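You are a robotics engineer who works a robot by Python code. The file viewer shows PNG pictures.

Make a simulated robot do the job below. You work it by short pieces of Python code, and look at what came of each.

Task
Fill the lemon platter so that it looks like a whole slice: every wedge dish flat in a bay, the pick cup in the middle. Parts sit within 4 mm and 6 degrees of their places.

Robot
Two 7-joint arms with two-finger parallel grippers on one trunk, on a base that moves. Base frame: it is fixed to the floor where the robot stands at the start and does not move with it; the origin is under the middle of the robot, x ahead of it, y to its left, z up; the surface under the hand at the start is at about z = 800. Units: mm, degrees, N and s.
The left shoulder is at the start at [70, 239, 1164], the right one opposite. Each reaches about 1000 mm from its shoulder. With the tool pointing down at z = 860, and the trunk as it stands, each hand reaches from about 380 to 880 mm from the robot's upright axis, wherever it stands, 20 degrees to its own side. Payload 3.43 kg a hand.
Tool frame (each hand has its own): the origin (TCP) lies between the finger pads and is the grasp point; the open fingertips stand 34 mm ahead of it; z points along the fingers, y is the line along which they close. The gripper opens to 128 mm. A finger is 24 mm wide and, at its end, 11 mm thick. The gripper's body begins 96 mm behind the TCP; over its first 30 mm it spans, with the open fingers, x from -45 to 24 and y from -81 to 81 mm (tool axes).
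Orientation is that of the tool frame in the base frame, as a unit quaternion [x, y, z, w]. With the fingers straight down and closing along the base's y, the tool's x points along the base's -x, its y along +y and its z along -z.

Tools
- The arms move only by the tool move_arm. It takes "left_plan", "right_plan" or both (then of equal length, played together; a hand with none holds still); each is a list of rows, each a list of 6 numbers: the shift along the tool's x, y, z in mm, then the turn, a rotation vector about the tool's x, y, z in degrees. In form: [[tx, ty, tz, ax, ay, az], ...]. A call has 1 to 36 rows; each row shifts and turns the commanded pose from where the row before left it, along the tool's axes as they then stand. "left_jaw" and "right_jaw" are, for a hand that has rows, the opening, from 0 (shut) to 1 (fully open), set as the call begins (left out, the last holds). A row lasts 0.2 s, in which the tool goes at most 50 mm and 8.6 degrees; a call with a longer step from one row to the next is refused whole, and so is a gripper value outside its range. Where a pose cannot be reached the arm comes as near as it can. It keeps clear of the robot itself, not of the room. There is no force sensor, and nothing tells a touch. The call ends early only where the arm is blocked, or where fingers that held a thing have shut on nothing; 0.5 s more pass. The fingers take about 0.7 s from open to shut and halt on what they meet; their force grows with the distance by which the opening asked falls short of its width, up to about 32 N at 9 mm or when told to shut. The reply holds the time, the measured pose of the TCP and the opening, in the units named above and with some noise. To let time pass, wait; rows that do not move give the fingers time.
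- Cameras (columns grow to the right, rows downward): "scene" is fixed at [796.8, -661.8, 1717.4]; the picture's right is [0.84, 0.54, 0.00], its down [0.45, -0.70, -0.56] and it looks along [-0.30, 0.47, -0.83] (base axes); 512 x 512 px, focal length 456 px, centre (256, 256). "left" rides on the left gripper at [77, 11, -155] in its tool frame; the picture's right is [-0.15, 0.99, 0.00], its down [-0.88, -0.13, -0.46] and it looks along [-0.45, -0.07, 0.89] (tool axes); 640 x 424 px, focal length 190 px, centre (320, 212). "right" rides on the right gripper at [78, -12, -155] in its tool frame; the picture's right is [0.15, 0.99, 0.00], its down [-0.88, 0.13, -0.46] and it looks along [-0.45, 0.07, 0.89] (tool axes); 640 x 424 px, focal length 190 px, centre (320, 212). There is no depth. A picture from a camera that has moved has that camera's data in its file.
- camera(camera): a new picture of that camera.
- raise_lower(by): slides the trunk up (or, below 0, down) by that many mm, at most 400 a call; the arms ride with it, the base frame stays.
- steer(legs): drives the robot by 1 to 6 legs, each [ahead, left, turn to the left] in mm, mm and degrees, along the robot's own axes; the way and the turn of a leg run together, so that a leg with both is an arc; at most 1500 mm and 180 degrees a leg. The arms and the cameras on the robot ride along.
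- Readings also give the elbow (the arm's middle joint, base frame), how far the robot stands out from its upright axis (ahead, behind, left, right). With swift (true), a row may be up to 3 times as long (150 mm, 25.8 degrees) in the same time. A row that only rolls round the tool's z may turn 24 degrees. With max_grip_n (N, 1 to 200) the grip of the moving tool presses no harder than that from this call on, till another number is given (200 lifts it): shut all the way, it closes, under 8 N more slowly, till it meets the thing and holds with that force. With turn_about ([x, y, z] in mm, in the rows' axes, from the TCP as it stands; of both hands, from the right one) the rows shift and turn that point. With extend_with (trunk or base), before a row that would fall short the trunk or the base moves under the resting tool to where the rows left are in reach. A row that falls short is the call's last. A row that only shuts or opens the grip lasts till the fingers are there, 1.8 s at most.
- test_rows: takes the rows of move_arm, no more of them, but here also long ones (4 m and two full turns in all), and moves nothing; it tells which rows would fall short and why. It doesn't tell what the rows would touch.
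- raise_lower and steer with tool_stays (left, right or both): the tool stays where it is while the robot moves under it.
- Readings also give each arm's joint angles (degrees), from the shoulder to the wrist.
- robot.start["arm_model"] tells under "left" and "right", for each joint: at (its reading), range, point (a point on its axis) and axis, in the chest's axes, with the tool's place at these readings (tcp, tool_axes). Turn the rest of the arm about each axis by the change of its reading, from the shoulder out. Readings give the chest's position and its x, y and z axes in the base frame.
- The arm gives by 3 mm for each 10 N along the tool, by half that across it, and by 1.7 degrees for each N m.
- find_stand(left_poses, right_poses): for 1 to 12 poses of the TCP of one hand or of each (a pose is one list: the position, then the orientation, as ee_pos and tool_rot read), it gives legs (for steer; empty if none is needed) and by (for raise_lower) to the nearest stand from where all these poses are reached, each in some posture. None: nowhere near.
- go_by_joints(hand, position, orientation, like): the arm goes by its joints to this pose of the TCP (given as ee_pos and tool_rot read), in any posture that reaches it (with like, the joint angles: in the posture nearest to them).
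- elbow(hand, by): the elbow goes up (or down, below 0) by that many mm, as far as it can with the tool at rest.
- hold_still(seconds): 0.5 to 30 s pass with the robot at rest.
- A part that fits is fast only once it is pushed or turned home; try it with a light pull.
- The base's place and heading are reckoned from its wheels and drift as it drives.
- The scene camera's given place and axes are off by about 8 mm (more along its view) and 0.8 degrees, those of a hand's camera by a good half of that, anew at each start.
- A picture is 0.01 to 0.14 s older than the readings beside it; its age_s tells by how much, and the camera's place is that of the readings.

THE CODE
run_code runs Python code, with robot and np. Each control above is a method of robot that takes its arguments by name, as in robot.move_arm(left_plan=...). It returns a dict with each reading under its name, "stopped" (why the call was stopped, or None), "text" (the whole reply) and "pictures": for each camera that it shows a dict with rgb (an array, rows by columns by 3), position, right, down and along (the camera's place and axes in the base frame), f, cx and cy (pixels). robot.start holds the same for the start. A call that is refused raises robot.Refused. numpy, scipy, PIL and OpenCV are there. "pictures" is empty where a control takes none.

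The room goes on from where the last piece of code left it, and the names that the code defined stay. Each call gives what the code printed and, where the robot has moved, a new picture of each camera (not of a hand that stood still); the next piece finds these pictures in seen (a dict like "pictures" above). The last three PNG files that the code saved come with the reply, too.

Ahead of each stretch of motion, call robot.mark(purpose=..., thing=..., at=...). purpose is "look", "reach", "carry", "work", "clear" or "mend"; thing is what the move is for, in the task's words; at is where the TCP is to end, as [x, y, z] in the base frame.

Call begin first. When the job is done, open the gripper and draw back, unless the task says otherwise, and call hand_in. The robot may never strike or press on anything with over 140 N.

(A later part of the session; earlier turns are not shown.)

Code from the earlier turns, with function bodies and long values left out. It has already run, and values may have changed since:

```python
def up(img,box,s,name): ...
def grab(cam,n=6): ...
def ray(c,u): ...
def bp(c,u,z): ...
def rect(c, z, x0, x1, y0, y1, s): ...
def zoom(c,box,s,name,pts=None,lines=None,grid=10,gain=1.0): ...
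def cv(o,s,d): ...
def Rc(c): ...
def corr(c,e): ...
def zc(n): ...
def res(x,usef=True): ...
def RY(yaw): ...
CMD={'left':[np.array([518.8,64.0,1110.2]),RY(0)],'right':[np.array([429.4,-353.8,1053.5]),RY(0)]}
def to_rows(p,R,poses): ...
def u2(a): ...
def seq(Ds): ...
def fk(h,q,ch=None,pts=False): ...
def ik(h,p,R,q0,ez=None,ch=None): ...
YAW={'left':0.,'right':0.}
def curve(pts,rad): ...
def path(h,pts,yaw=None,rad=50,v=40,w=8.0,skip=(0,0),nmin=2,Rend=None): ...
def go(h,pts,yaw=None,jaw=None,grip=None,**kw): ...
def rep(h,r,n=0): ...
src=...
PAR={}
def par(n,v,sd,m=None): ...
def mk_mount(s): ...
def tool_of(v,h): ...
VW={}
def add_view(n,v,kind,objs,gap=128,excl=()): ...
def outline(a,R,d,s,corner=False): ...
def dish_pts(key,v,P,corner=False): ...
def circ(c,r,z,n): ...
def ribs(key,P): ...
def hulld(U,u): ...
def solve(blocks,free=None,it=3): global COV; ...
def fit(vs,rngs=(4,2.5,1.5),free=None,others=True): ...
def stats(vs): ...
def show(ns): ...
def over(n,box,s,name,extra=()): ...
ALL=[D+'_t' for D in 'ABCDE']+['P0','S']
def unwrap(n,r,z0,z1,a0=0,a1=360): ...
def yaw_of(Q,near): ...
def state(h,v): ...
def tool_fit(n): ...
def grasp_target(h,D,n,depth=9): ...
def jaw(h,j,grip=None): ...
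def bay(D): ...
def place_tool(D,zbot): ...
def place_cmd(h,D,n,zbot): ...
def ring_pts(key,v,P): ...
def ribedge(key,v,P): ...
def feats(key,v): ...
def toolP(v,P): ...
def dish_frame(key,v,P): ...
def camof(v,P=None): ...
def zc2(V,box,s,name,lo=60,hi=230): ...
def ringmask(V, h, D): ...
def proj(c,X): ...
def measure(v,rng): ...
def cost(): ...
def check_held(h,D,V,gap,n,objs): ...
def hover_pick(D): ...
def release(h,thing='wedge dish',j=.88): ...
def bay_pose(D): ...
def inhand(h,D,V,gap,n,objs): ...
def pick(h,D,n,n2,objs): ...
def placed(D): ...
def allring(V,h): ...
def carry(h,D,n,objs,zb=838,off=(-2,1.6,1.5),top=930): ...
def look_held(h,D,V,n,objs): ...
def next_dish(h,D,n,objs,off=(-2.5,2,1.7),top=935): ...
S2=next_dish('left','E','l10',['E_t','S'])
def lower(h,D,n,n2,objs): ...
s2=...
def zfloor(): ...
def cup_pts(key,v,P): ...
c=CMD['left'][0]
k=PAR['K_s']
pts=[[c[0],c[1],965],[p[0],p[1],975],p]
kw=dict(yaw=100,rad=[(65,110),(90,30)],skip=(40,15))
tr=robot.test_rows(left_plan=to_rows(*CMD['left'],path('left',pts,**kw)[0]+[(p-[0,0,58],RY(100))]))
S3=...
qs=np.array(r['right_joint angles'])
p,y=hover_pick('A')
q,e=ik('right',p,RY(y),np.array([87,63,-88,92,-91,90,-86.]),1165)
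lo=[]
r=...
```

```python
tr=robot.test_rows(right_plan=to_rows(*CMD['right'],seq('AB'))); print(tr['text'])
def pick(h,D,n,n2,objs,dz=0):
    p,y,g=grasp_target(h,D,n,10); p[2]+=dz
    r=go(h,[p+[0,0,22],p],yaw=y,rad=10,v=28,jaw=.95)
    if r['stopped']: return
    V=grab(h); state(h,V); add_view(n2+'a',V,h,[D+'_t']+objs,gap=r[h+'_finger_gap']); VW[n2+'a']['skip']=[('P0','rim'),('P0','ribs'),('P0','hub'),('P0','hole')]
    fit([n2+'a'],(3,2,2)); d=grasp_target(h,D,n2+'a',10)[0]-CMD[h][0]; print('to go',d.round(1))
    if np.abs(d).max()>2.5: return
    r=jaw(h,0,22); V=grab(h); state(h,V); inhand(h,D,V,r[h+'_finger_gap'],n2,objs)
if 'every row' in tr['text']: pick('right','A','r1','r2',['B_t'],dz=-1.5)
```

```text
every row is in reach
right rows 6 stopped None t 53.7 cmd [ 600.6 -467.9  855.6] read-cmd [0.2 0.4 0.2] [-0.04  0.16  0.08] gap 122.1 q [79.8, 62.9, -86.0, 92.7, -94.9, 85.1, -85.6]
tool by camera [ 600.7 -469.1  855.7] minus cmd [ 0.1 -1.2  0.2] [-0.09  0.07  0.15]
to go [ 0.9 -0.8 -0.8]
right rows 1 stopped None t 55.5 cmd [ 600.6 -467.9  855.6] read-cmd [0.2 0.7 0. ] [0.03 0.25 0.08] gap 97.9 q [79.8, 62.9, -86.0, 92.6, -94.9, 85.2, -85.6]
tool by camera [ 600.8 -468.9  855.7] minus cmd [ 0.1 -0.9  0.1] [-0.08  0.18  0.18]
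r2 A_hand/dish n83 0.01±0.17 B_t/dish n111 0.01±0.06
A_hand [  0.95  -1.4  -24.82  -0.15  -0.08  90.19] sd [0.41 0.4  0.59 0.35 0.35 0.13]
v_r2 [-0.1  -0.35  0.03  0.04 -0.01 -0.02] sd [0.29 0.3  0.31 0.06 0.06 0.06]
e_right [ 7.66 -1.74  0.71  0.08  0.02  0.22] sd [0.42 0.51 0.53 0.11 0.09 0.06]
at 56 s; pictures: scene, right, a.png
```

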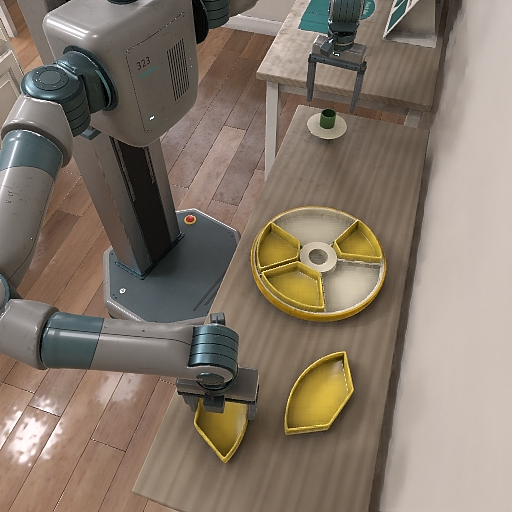

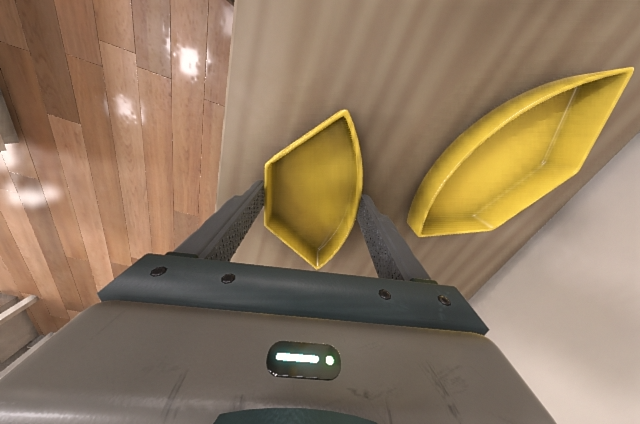

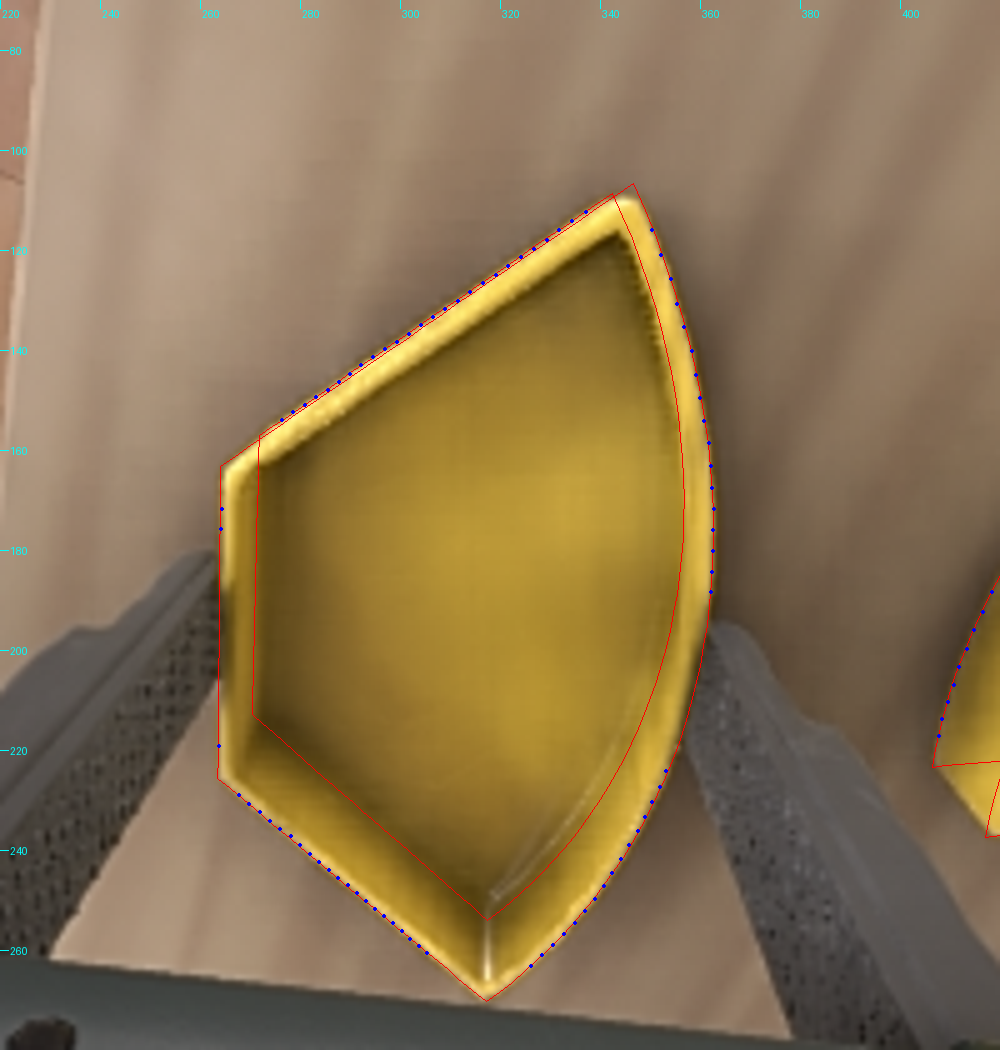

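```python
V=carry('right','A','r3',['C_b','D_b','E_b'],zb=848,off=(0,-.7,0),top=940)
```

```text
right rows 15 stopped None t 59.7 cmd [675.6 -82.7 903.5] read-cmd [-0.5  0.5 -2. ] [ 0.07 -0.09  0.17] gap 97.9 q [85.6, 21.1, -86.0, 82.6, -94.7, 91.6, -13.5]
tool by camera [675.3 -83.3 903.2] minus cmd [-0.3 -0.6 -0.2] [ 0.02 -0.28  0.08]
r3 A_handr3/dish n44 -0.00±0.18 P0/ring n61 -1.17±1.73 P0/hole n23 -0.02±0.55 P0/hub n15 -0.32±0.68 P0/rim n32 0.02±0.43 D_b/dish n110 -0.02±0.45 E_b/dish n29 0.03±0.34
A_hand [  0.95  -1.4  -24.82  -0.15  -0.08  90.19] sd 
A_handr3 [  0.6   -1.48 -24.77  -0.74   0.46  90.2 ] sd [0.36 0.3  0.55 0.66 0.85 0.2 ]
v_r3 [ 0.51 -2.03 -0.13  0.03  0.11 -0.  ] sd [0.18 0.24 0.17 0.05 0.04 0.05]
bottom minus place [ 0.8  2.  34.1] yaw 0.13 tilt [0.3 0.6]
r3 A_hand/dish n44 -0.08±0.31 P0/ring n61 -0.02±0.16 P0/hole n23 0.01±0.20 P0/hub n15 -0.25±0.74 P0/rim n30 0.00±0.19 D_b/dish n110 -0.08±0.13 E_b/dish n30 -0.07±0.11
A_hand [  0.22  -1.26 -25.11  -0.38  -0.04  90.16] sd [0.37 0.37 0.56 0.34 0.35 0.11]
P0 [582.82 -59.45  -0.  ] sd [0.18 0.19 0.  ]
v_r3 [ 0.25 -0.89  0.42  0.04  0.    0.02] sd [0.29 0.31 0.29 0.06 0.06 0.06]
e_right [ 7.86 -2.78  0.76 -0.05 -0.02  0.27] sd [0.31 0.44 0.5  0.09 0.06 0.06]
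dish bottom [674.7 -82.5 846.8] to go [ -0.6  -1.6 -33.8] -0.04
at 60 s; pictures: scene, right, a.png
```

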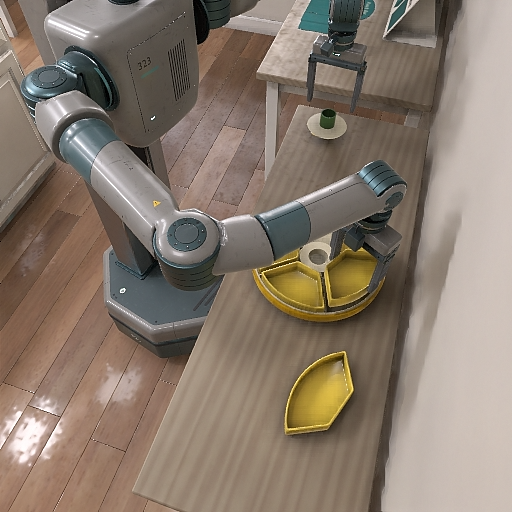

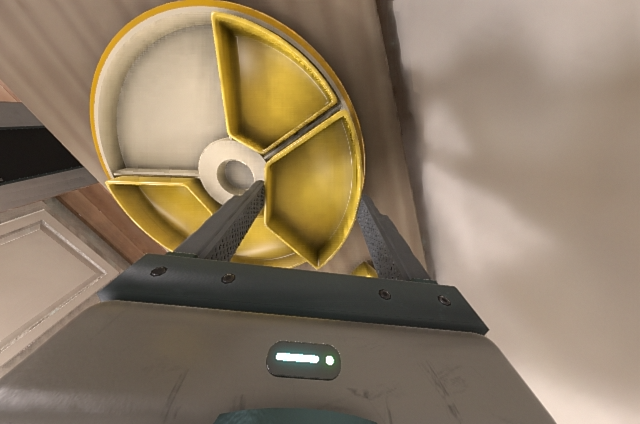

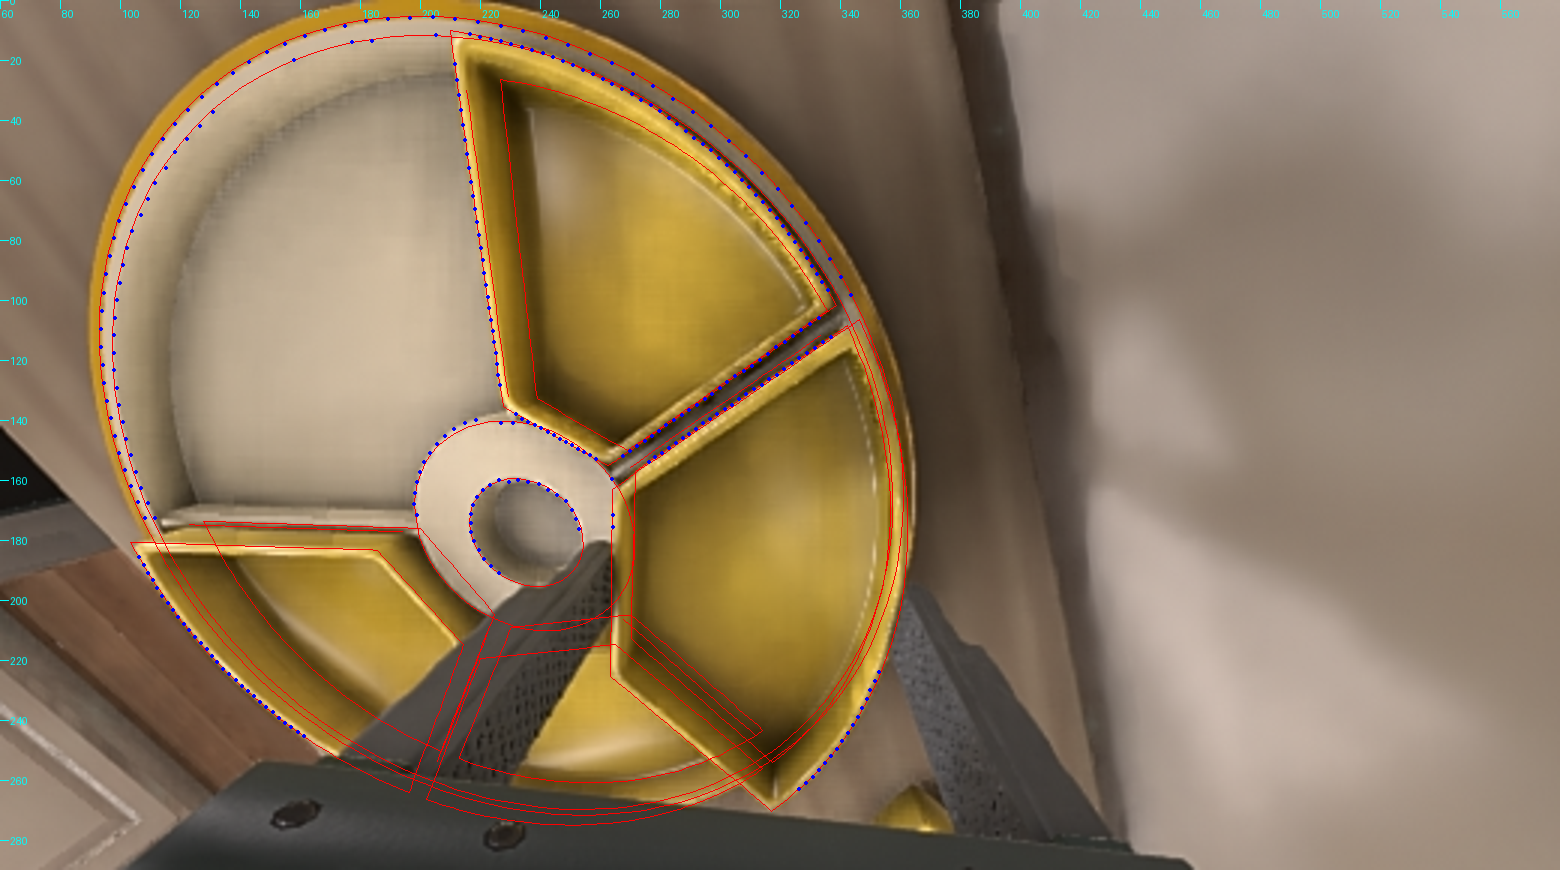

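```python
fit(list(VW),(2.5,2,2)); stats(['r3']); show(['A_hand','P0','C_b','D_b','E_b','z_b','v_r3','e_right','e_left'])
p,y=place_cmd('right','A','r3',zfloor())
if np.abs(p-CMD['right'][0])[:2].max()<3: lower('right','A','r3','r4',['C_b','D_b','E_b'])
```

```text
r3 A_hand/dish n44 -0.08±0.30 P0/ring n61 -0.02±0.15 P0/hole n23 0.00±0.20 P0/hub n15 -0.25±0.74 P0/rim n30 0.02±0.21 D_b/dish n110 -0.08±0.12 E_b/dish n30 -0.07±0.11
A_hand [  0.21  -1.31 -25.11  -0.4   -0.03  90.14] sd [0.37 0.37 0.56 0.33 0.35 0.11]
P0 [582.82 -59.45  -0.  ] sd [0.18 0.19 0.  ]
C_b [ 581.81 -154.18  -90.72] sd [0.22 0.3  0.09]
D_b [641.7   15.44  52.03] sd [0.26 0.3  0.12]
E_b [494.98 -94.35 201.87] sd [0.39 0.36 0.34]
z_b [844.31] sd [0.48]
v_r3 [ 0.25 -0.89  0.43  0.04  0.    0.02] sd [0.29 0.31 0.29 0.06 0.06 0.06]
e_right [ 7.83 -2.77  0.76 -0.05 -0.02  0.27] sd [0.31 0.44 0.5  0.09 0.06 0.06]
e_left [ 0.42  3.2  -1.42 -0.2   0.22  0.23] sd [0.2  0.3  0.42 0.05 0.04 0.04]
dish bottom [674.6 -82.5 846.8] to go [ -0.6  -1.6 -33.8] -0.03
dish bottom [674.6 -82.5 846.8] to go [ -0.6  -1.6 -34.3] -0.03
right rows 6 stopped None t 61.3 cmd [675.  -84.3 869.2] read-cmd [0.7 1.1 1.4] [ 0.14 -0.18  0.2 ] gap 97.9 q [83.2, 21.3, -87.0, 82.4, -96.7, 89.2, -14.0]
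tool by camera [675.9 -84.9 869.3] minus cmd [ 0.9 -0.6  0.1] [ 0.08 -0.25  0.18]
r4 A_hand/dish n42 0.36±0.56 P0/ring n41 -0.02±0.16 P0/hole n24 -0.12±0.37 P0/hub n14 -0.13±0.46 P0/rim n24 0.01±0.21 P0/ribs n22 -0.52±0.95 D_b/dish n94 0.05±0.12 E_b/dish n23 -0.08±0.30
v_r4 [-0.37  0.06 -0.53  0.01  0.03 -0.04] sd [0.14 0.16 0.14 0.04 0.03 0.05]
dish bottom [674.6 -84.4 814.1] to go [-0.6  0.3 -1.1] -0.18
at 61 s; pictures: scene, right, a.png
```

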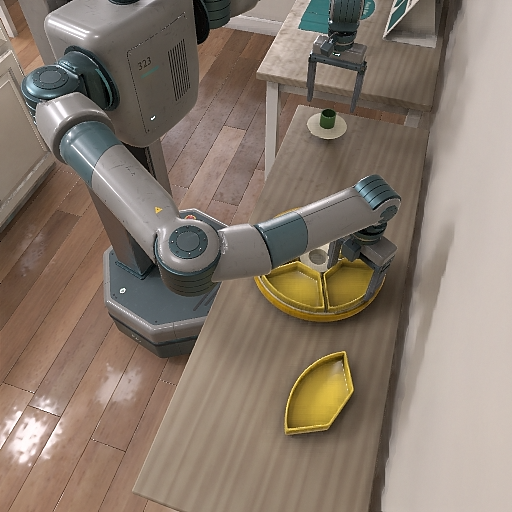

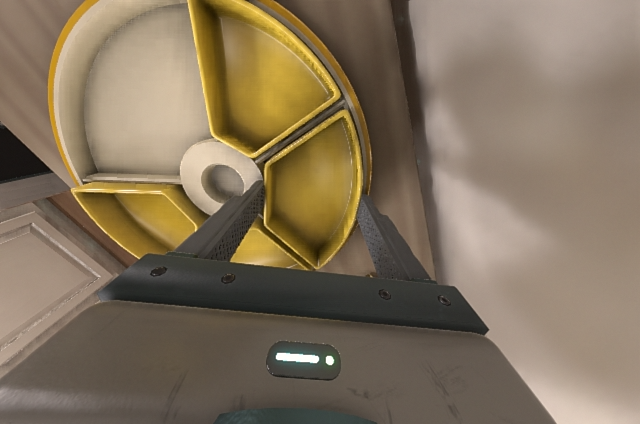

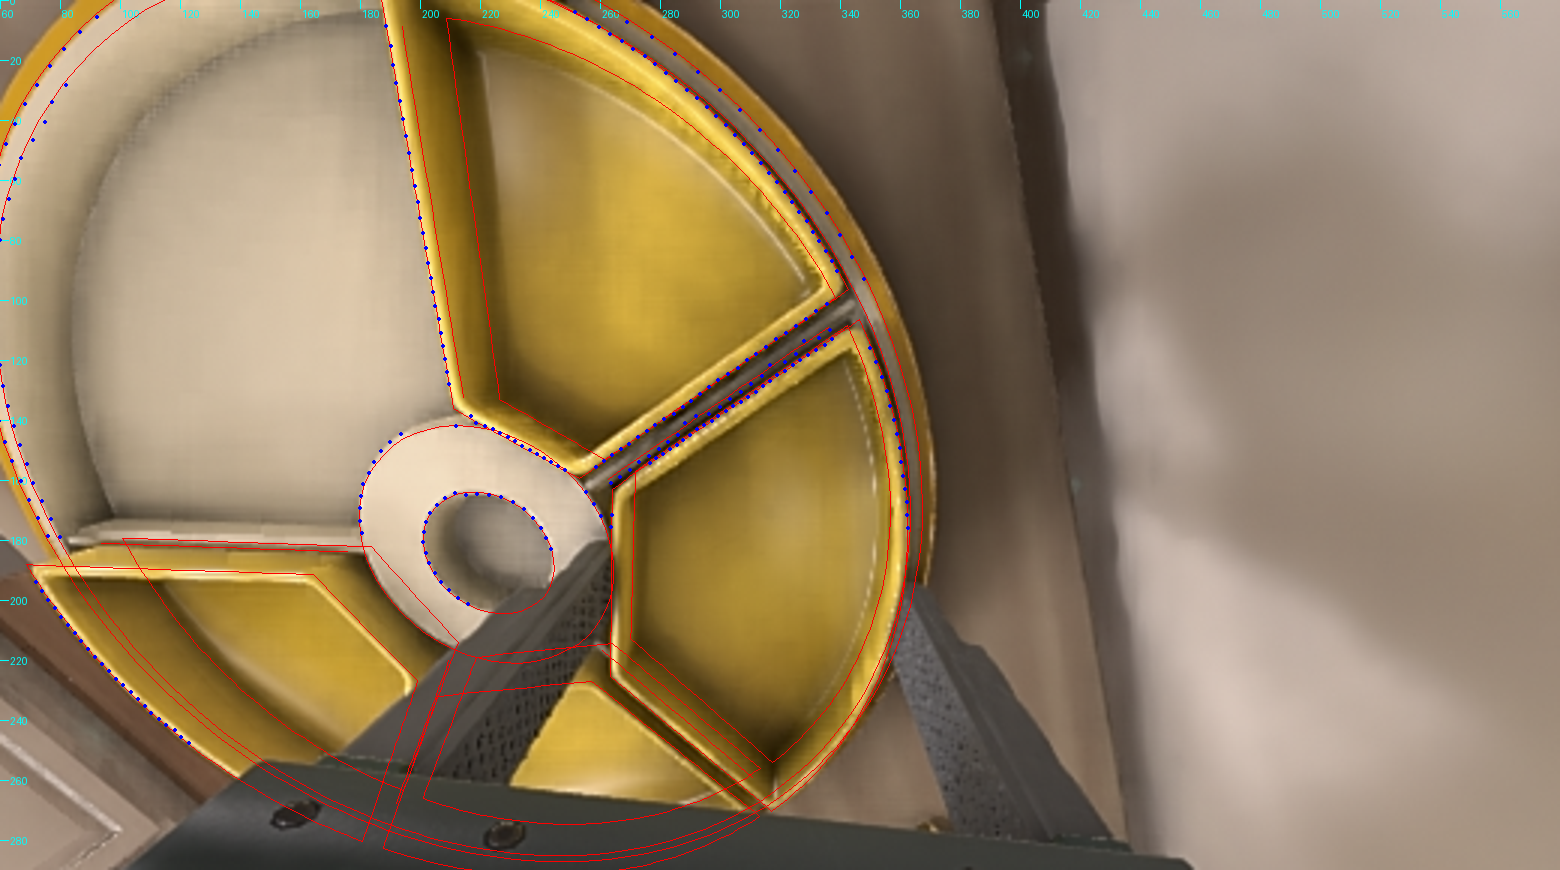

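```python
def zfloor(): return PAR['z_b'][0]-PAR['dish'][3]
release('right'); placed('A')
S4=next_dish('right','B','r5',['B_t','P0','A_b','C_b','D_b','E_b'],off=(0.3,-.7,0),top=935); print(zfloor())
```

```text
right rows 1 stopped None t 61.8 cmd [675.  -84.3 869.2] read-cmd [-0.8  0.6 -1.2] [-0.14  0.18  0.36] gap 112.8 q [83.2, 21.0, -87.2, 81.8, -96.4, 89.6, -14.2]
right rows 11 stopped None t 64.6 cmd [ 739.7 -338.2  896. ] read-cmd [-0.5 -0.8 -2.3] [-0.24  0.09 -0.33] gap 121.9 q [86.2, 37.9, -86.8, 67.8, -93.3, 89.7, -53.8]
tool by camera [ 739.5 -337.8  894. ] minus cmd [-0.2  0.5 -2. ] [-0.25  0.17 -0.28]
r5 B_t/dish n110 -0.08±0.12 P0/ring n26 0.21±0.31 C_b/dish n8 -0.27±0.40
B_t [ 741.44 -338.87  173.89] sd [0.37 0.29 0.06]
v_r5 [-0.21  0.9   0.52 -0.12  0.02 -0.06] sd [0.28 0.29 0.25 0.06 0.06 0.05]
z_t [830.69] sd [0.47]
P0 [582.92 -59.39  -0.  ] sd [0.18 0.19 0.  ]
(array([ 740.87653653, -337.86350552,  856.5293599 ]), np.float64(-95.89602044343096), array([ 740.55002275, -338.77749516,  854.69342827]))
813.7849922914281
at 65 s; pictures: scene, right, b.png, a.png
```

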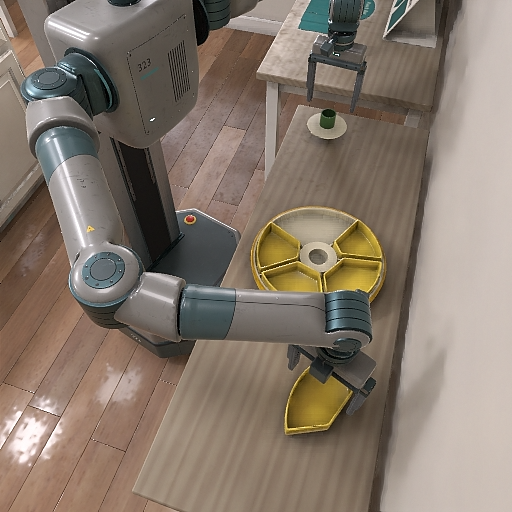

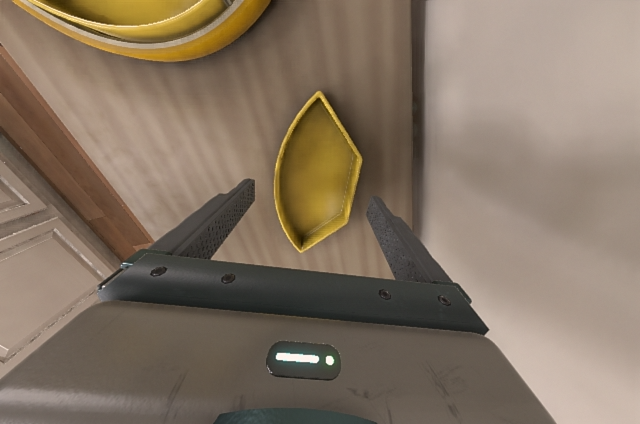

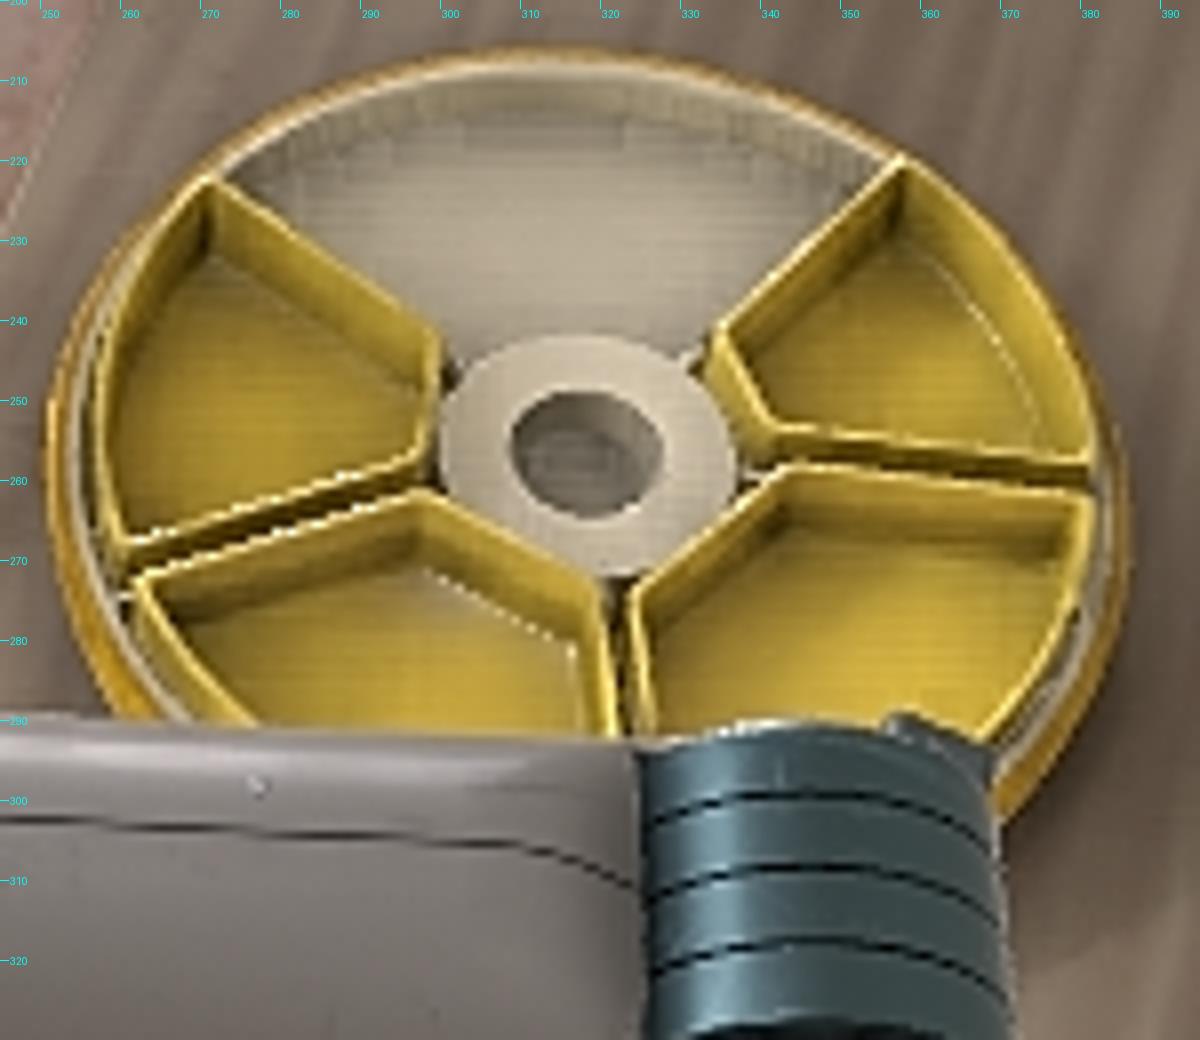

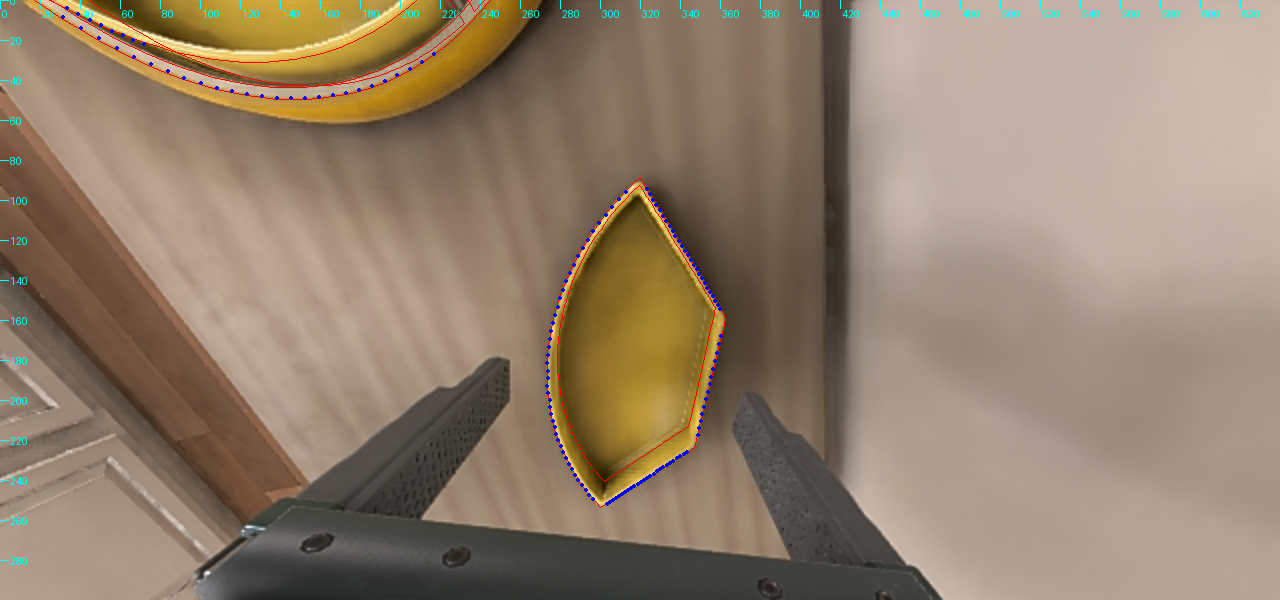

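```python
pick('right','B','r5','r6',['P0','A_b','C_b'],dz=-.7)
```

```text
right rows 4 stopped None t 66.3 cmd [ 740.9 -337.9  855.8] read-cmd [ 0.4 -0.4  0.3] [-0.09 -0.08 -0.18] gap 121.9 q [83.2, 37.5, -87.3, 66.7, -94.5, 86.3, -54.9]
tool by camera [ 741.3 -340.6  856.6] minus cmd [ 0.5 -2.8  0.8] [-0.06 -0.1  -0.06]
to go [-0.7  0.7 -1.7]
right rows 1 stopped None t 67.9 cmd [ 740.9 -337.9  855.8] read-cmd [ 1.   0.3 -0.8] [-0.16  0.01 -0.1 ] gap 97.9 q [83.1, 37.3, -87.3, 66.5, -94.5, 86.4, -54.9]
tool by camera [ 740.7 -338.4  854.8] minus cmd [-0.1 -0.6 -1.1] [-0.13  0.   -0.02]
r6 B_hand/dish n80 -0.01±0.11 P0/ring n17 0.00±0.02
B_hand [  0.29   0.68 -25.17   0.04  -0.03 269.85] sd [0.3  0.34 0.58 0.33 0.37 0.12]
v_r6 [-0.06  0.13  0.04 -0.01  0.   -0.02] sd [0.36 0.33 0.33 0.06 0.07 0.06]
e_right [ 7.59 -2.47  0.94 -0.04  0.04  0.22] sd [0.28 0.4  0.47 0.07 0.05 0.05]
at 68 s; pictures: scene, right, a.png
```

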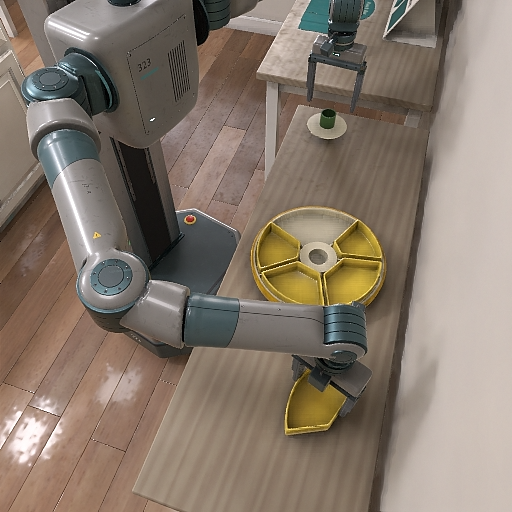

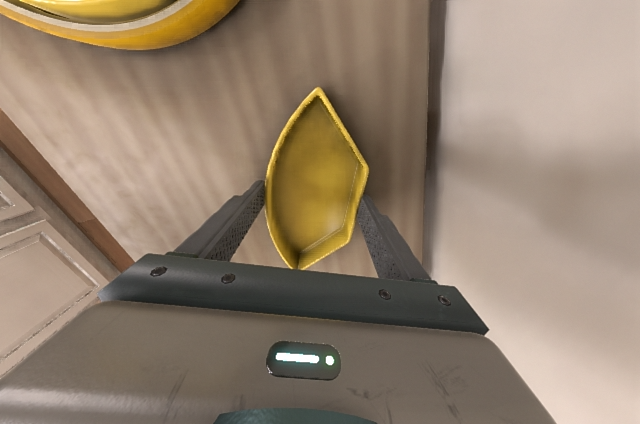

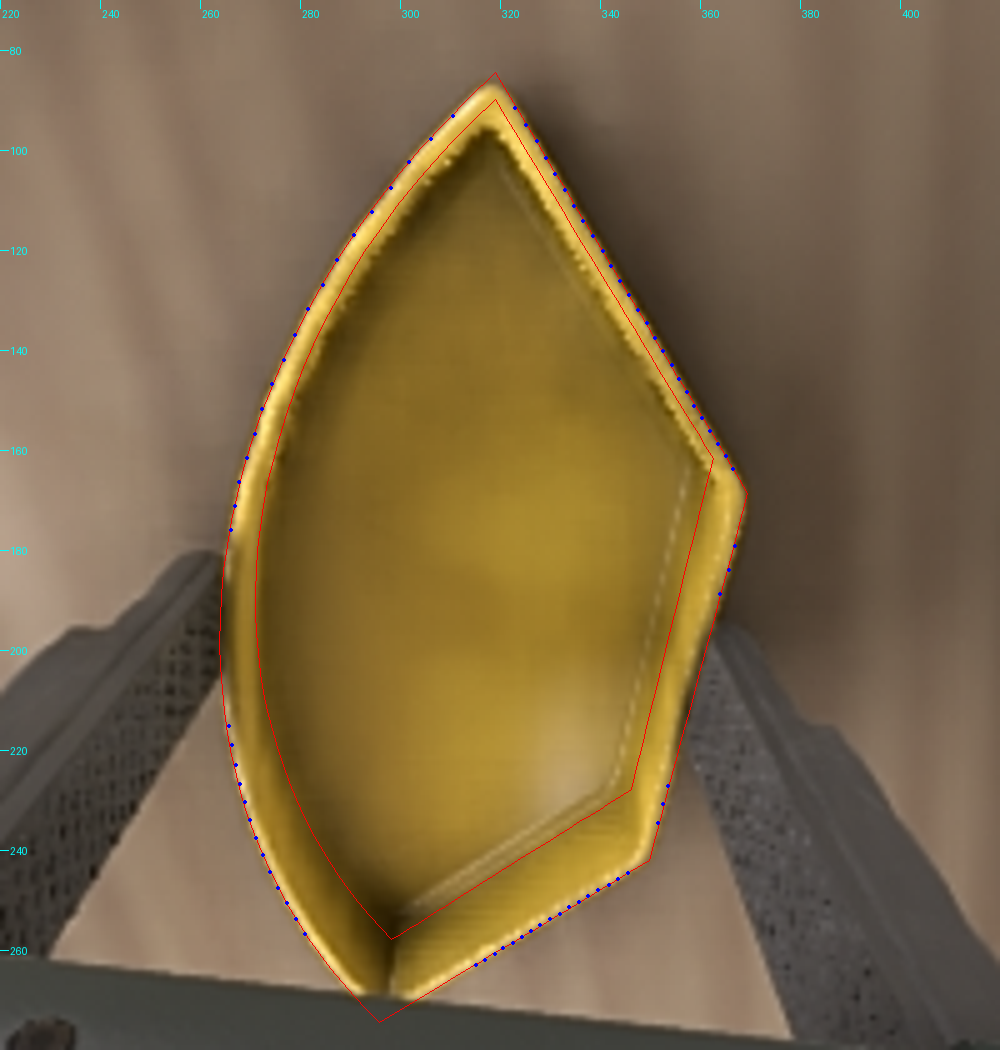

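```python
V=carry('right','B','r7',['A_b','C_b','D_b','E_b'],zb=850,off=(0,-.5,-1),top=945)
fit(list(VW),(2.5,2,2)); stats(['r7']); show(['B_hand','P0','A_b','C_b','D_b','E_b','z_b','v_r7','e_right']); place_cmd('right','B','r7',zfloor());
```

```text
right rows 15 stopped None t 71.4 cmd [528.7  19.3 906.7] read-cmd [1.1 0.6 0. ] [ 0.03 -0.11 -0.02] gap 97.9 q [86.4, 14.6, -87.7, 104.8, -93.3, 92.2, 54.9]
tool by camera [529.1  19.5 907.2] minus cmd [0.5 0.1 0.5] [-0.17 -0.09  0.04]
r7 B_handr7/dish n42 0.04±0.12 P0/ring n25 -0.20±0.29 P0/hole n22 -0.09±0.39 P0/hub n6 0.14±0.33 P0/rim n6 -0.37±0.55 A_b/dish n43 -0.52±0.92 C_b/dish n27 0.18±0.27 D_b/dish n58 0.13±0.30
B_hand [  0.29   0.68 -25.17   0.04  -0.03 269.85] sd 
B_handr7 [  0.26   0.57 -25.56  -0.08  -0.11 269.87] sd [0.28 0.28 0.54 0.65 0.85 0.19]
v_r7 [-0.99 -1.46 -0.14  0.11 -0.23 -0.14] sd [0.25 0.25 0.18 0.05 0.05 0.06]
bottom minus place [ 0.4  3.3 36.7] yaw 0.08 tilt [ 0.  -0.2]
r7 B_hand/dish n42 0.05±0.11 P0/ring n26 -0.02±0.15 P0/hole n22 0.01±0.37 P0/hub n5 -0.00±0.18 P0/rim n7 -0.22±0.32 A_b/dish n44 0.06±0.26 C_b/dish n27 -0.07±0.11 D_b/dish n58 0.05±0.11
B_hand [  0.11   0.23 -25.39   0.09   0.   269.88] sd [0.28 0.33 0.56 0.31 0.36 0.11]
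P0 [582.74 -59.53  -0.  ] sd [0.17 0.18 0.  ]
v_r7 [-0.8  -0.98 -0.04  0.11 -0.13 -0.08] sd [0.3  0.29 0.25 0.06 0.06 0.07]
e_right [ 7.3  -2.63  1.06 -0.01  0.03  0.2 ] sd [0.27 0.38 0.46 0.07 0.05 0.05]
dish bottom [529.3  20.9 850.7] to go [ -0.6  -2.9 -36.9] -0.09
r7 B_hand/dish n42 0.05±0.18 P0/ring n26 -0.03±0.14 P0/hole n22 0.00±0.36 P0/hub n5 0.01±0.19 P0/rim n7 -0.11±0.16 A_b/dish n44 0.04±0.26 C_b/dish n27 -0.07±0.11 D_b/dish n58 0.05±0.11
B_hand [  0.09   0.23 -25.42   0.13  -0.02 269.88] sd [0.28 0.33 0.56 0.31 0.36 0.11]
P0 [582.74 -59.54  -0.  ] sd [0.17 0.18 0.  ]
A_b [674.31 -85.67 -14.82] sd [0.32 0.45 0.23]
C_b [ 581.75 -154.35  -90.71] sd [0.2  0.28 0.09]
D_b [641.34  15.3   52.  ] sd [0.23 0.27 0.11]
E_b [494.98 -94.53 201.86] sd [0.37 0.36 0.34]
z_b [844.39] sd [0.47]
v_r7 [-0.8  -0.97 -0.04  0.11 -0.13 -0.07] sd [0.3  0.29 0.25 0.06 0.06 0.07]
e_right [ 7.28 -2.66  1.05 -0.02  0.03  0.2 ] sd [0.26 0.38 0.46 0.07 0.05 0.05]
dish bottom [529.3  20.9 850.7] to go [ -0.6  -2.9 -36.8] -0.09
at 71 s; pictures: scene, right, a.png
```

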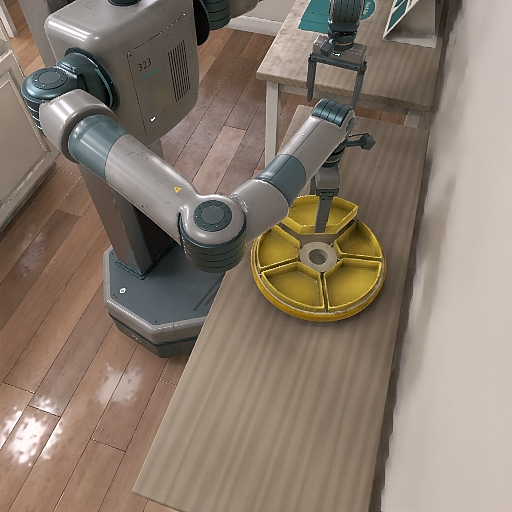

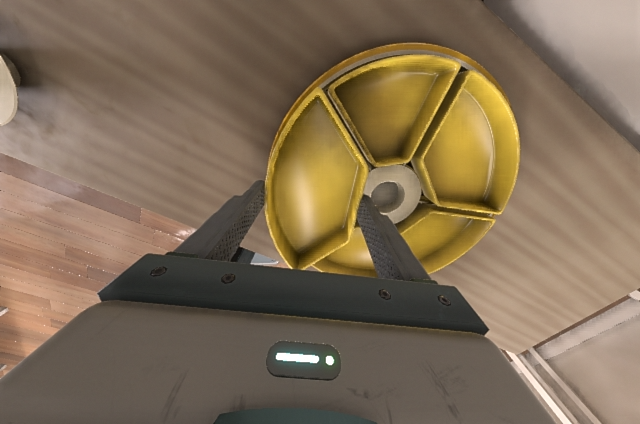

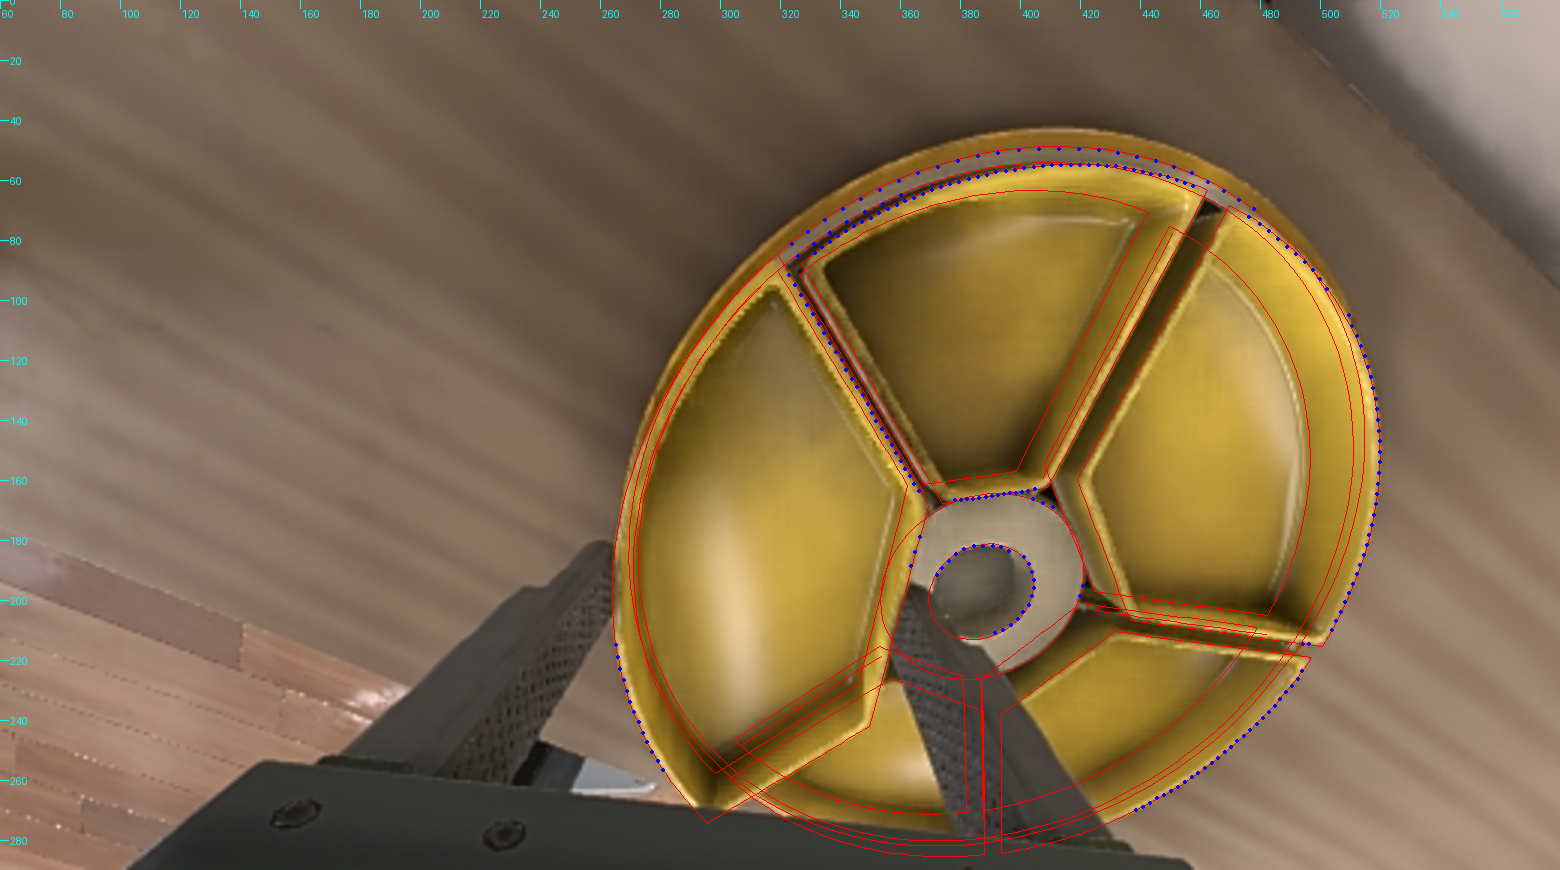

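```python
lower('right','B','r7','r8',['A_b','C_b','D_b','E_b'])
```

```text
dish bottom [529.3  20.9 850.7] to go [ -0.6  -2.9 -37.3] -0.09
right rows 7 stopped None t 73.1 cmd [528.   16.4 869.4] read-cmd [1.  0.5 0.6] [ 0.18 -0.18  0.21] gap 97.9 q [83.4, 15.4, -89.6, 105.0, -96.8, 90.0, 54.5]
tool by camera [526.9  16.2 869. ] minus cmd [-1.1 -0.3 -0.3] [ 0.04 -0.02  0.1 ]
r8 B_hand/dish n47 -0.20±0.48 P0/ring n22 0.22±0.33 P0/hole n20 -0.18±0.55 P0/hub n8 0.12±0.36 P0/rim n16 -0.09±0.14 A_b/dish n46 0.05±0.30 C_b/dish n20 -0.07±0.26 D_b/dish n58 0.17±0.27
v_r8 [-0.18 -0.69 -1.38  0.18 -0.05 -0.06] sd [0.22 0.22 0.16 0.05 0.05 0.06]
dish bottom [528.1  17.6 813.8] to go [0.5 0.5 0.1] -0.08
at 73 s; pictures: scene, right, a.png
```

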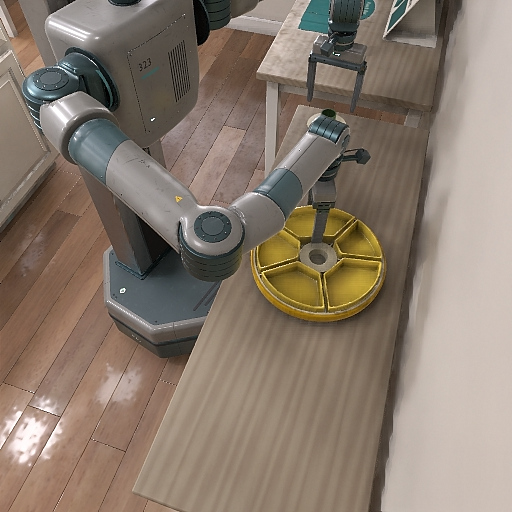

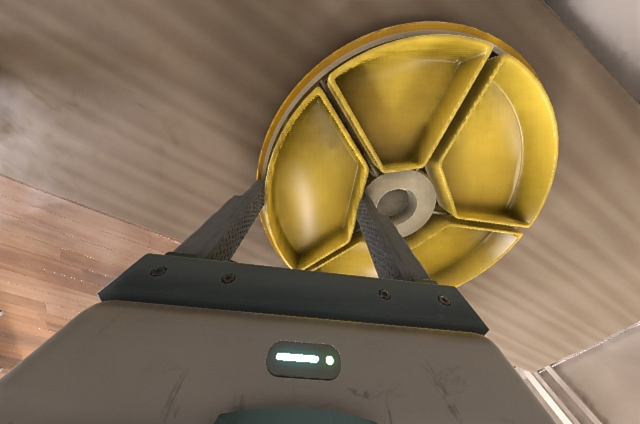

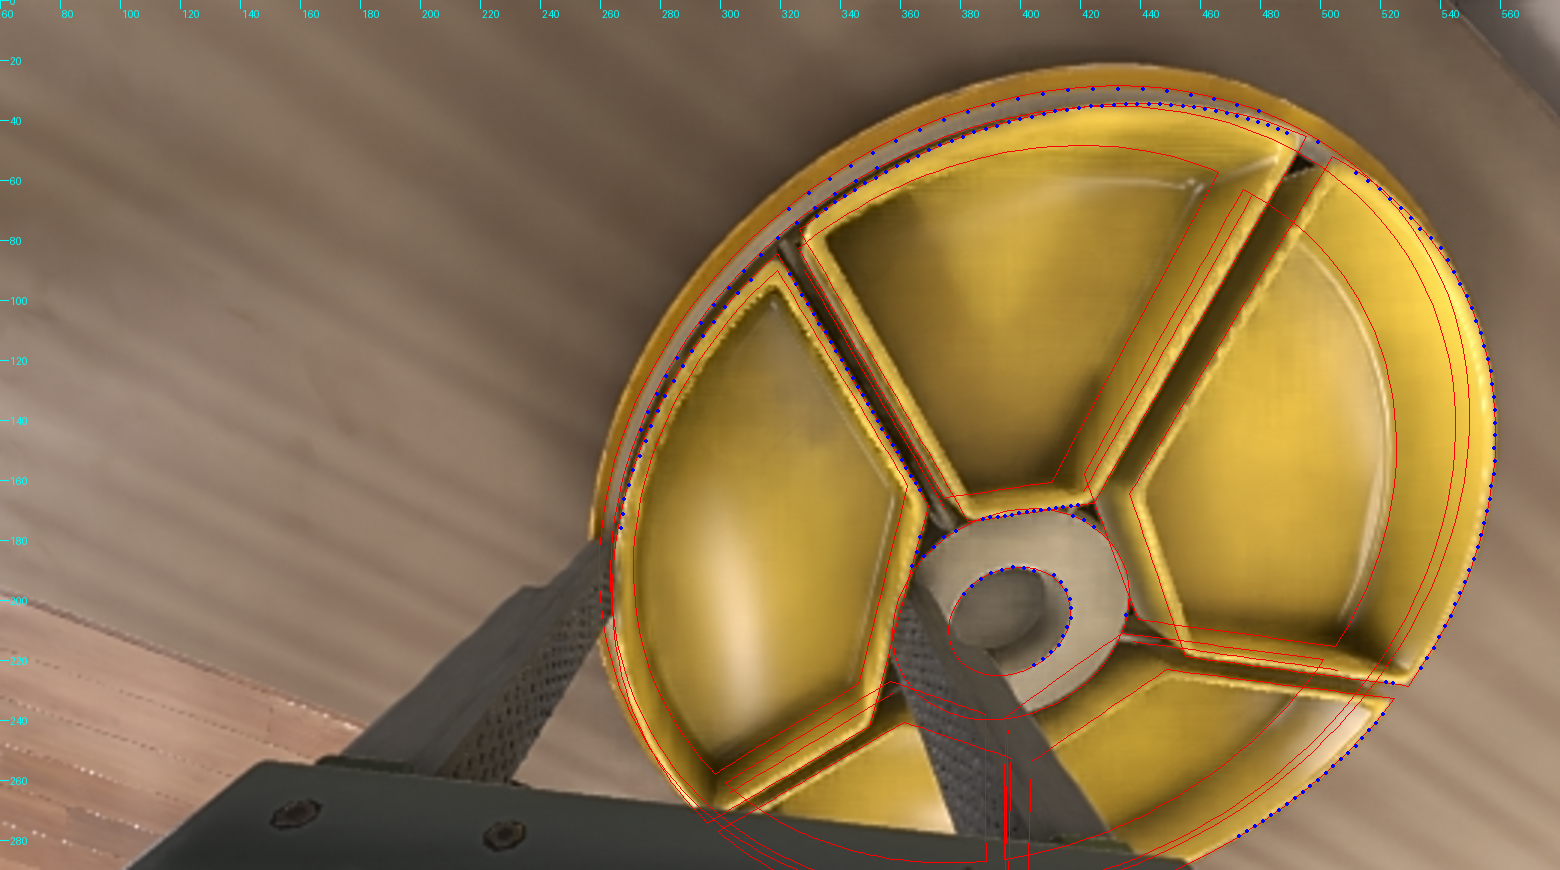

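```python
c=CMD['right'][0]; p=np.array([430,-385,985.])
pts=[[c[0],c[1],965],p]; kw=dict(yaw=-185,rad=[(65,120)],skip=(40,0))
tr=robot.test_rows(right_plan=to_rows(*CMD['right'],path('right',pts,**kw)[0])); print(tr['text'])
if 'every row' in tr['text']:
    robot.mark(purpose='clear',thing='wedge dish',at=p.tolist()); jaw('right',.88); placed('B')
    r=go('right',pts,jaw=1,**kw)
    V=grab('right'); state('right',V); S5=grab('scene')
    BB=[D+'_b' for D in 'ABCDE']
    add_view('r9',V,'right',BB+['P0']); add_view('s5',S5,'scene',BB+['P0'])
    for n in ('r9','s5'): VW[n]['skip']=[('P0','rim'),('P0','ribs'),('P0','hub')]
    fit(['r9','s5'],(3,2,1.5)); stats(['r9','s5'])
    for D in 'ABCDE':
        xy,a=bay_pose(D); print(D,(PAR[D+'_b']-[*xy,a]).round(1),COV[D+'_b'].round(1))
    over('s5',(245,195,395,330),8,'a.png'); zoom(S5,(245,195,395,330),8,'b.png')
```

```text
every row is in reach
right rows 1 stopped None t 73.7 cmd [528.   16.4 869.4] read-cmd [-0.2 -0.2  0.1] [ 0.03 -0.11  0.21] gap 112.9 q [83.3, 15.4, -89.7, 105.0, -96.8, 90.0, 54.4]
right rows 15 stopped None t 77.3 cmd [ 430. -385.  985.] read-cmd [ 0.8  0.  -2.7] [-0.01 -0.23  0.19] gap 127.7 q [91.2, 74.7, -80.1, 130.4, -82.8, 98.0, 61.0]
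tool by camera [ 429.  -386.5  983.1] minus cmd [-1.  -1.5 -1.9] [ 0.01 -0.15  0.24]
r9 B_b/dish n17 -0.06±0.11 C_b/dish n13 -0.08±0.12 E_b/dish n27 0.08±0.36 P0/ring n20 -0.14±0.21 P0/hole n32 -0.22±0.38
s5 A_b/dish n19 0.02±0.20 B_b/dish n44 0.01±0.20 C_b/dish n14 0.07±0.18 D_b/dish n43 -0.36±0.53 E_b/dish n24 -0.05±0.25 P0/ring n30 -0.28±0.41 P0/hole n36 0.01±0.17
A [ 0.4 -1.5  0.3] [0.3 0.4 0.2]
B [-0.2 -0.3 -0.6] [1.4 1.  1.1]
C [ 0.9 -0.3  0.4] [0.2 0.3 0.1]
D [0.2 0.6 0.1] [0.2 0.3 0.1]
E [ 0.2  0.  -0.3] [0.3 0.3 0.3]
at 77 s; pictures: scene, right, a.png, b.png
```

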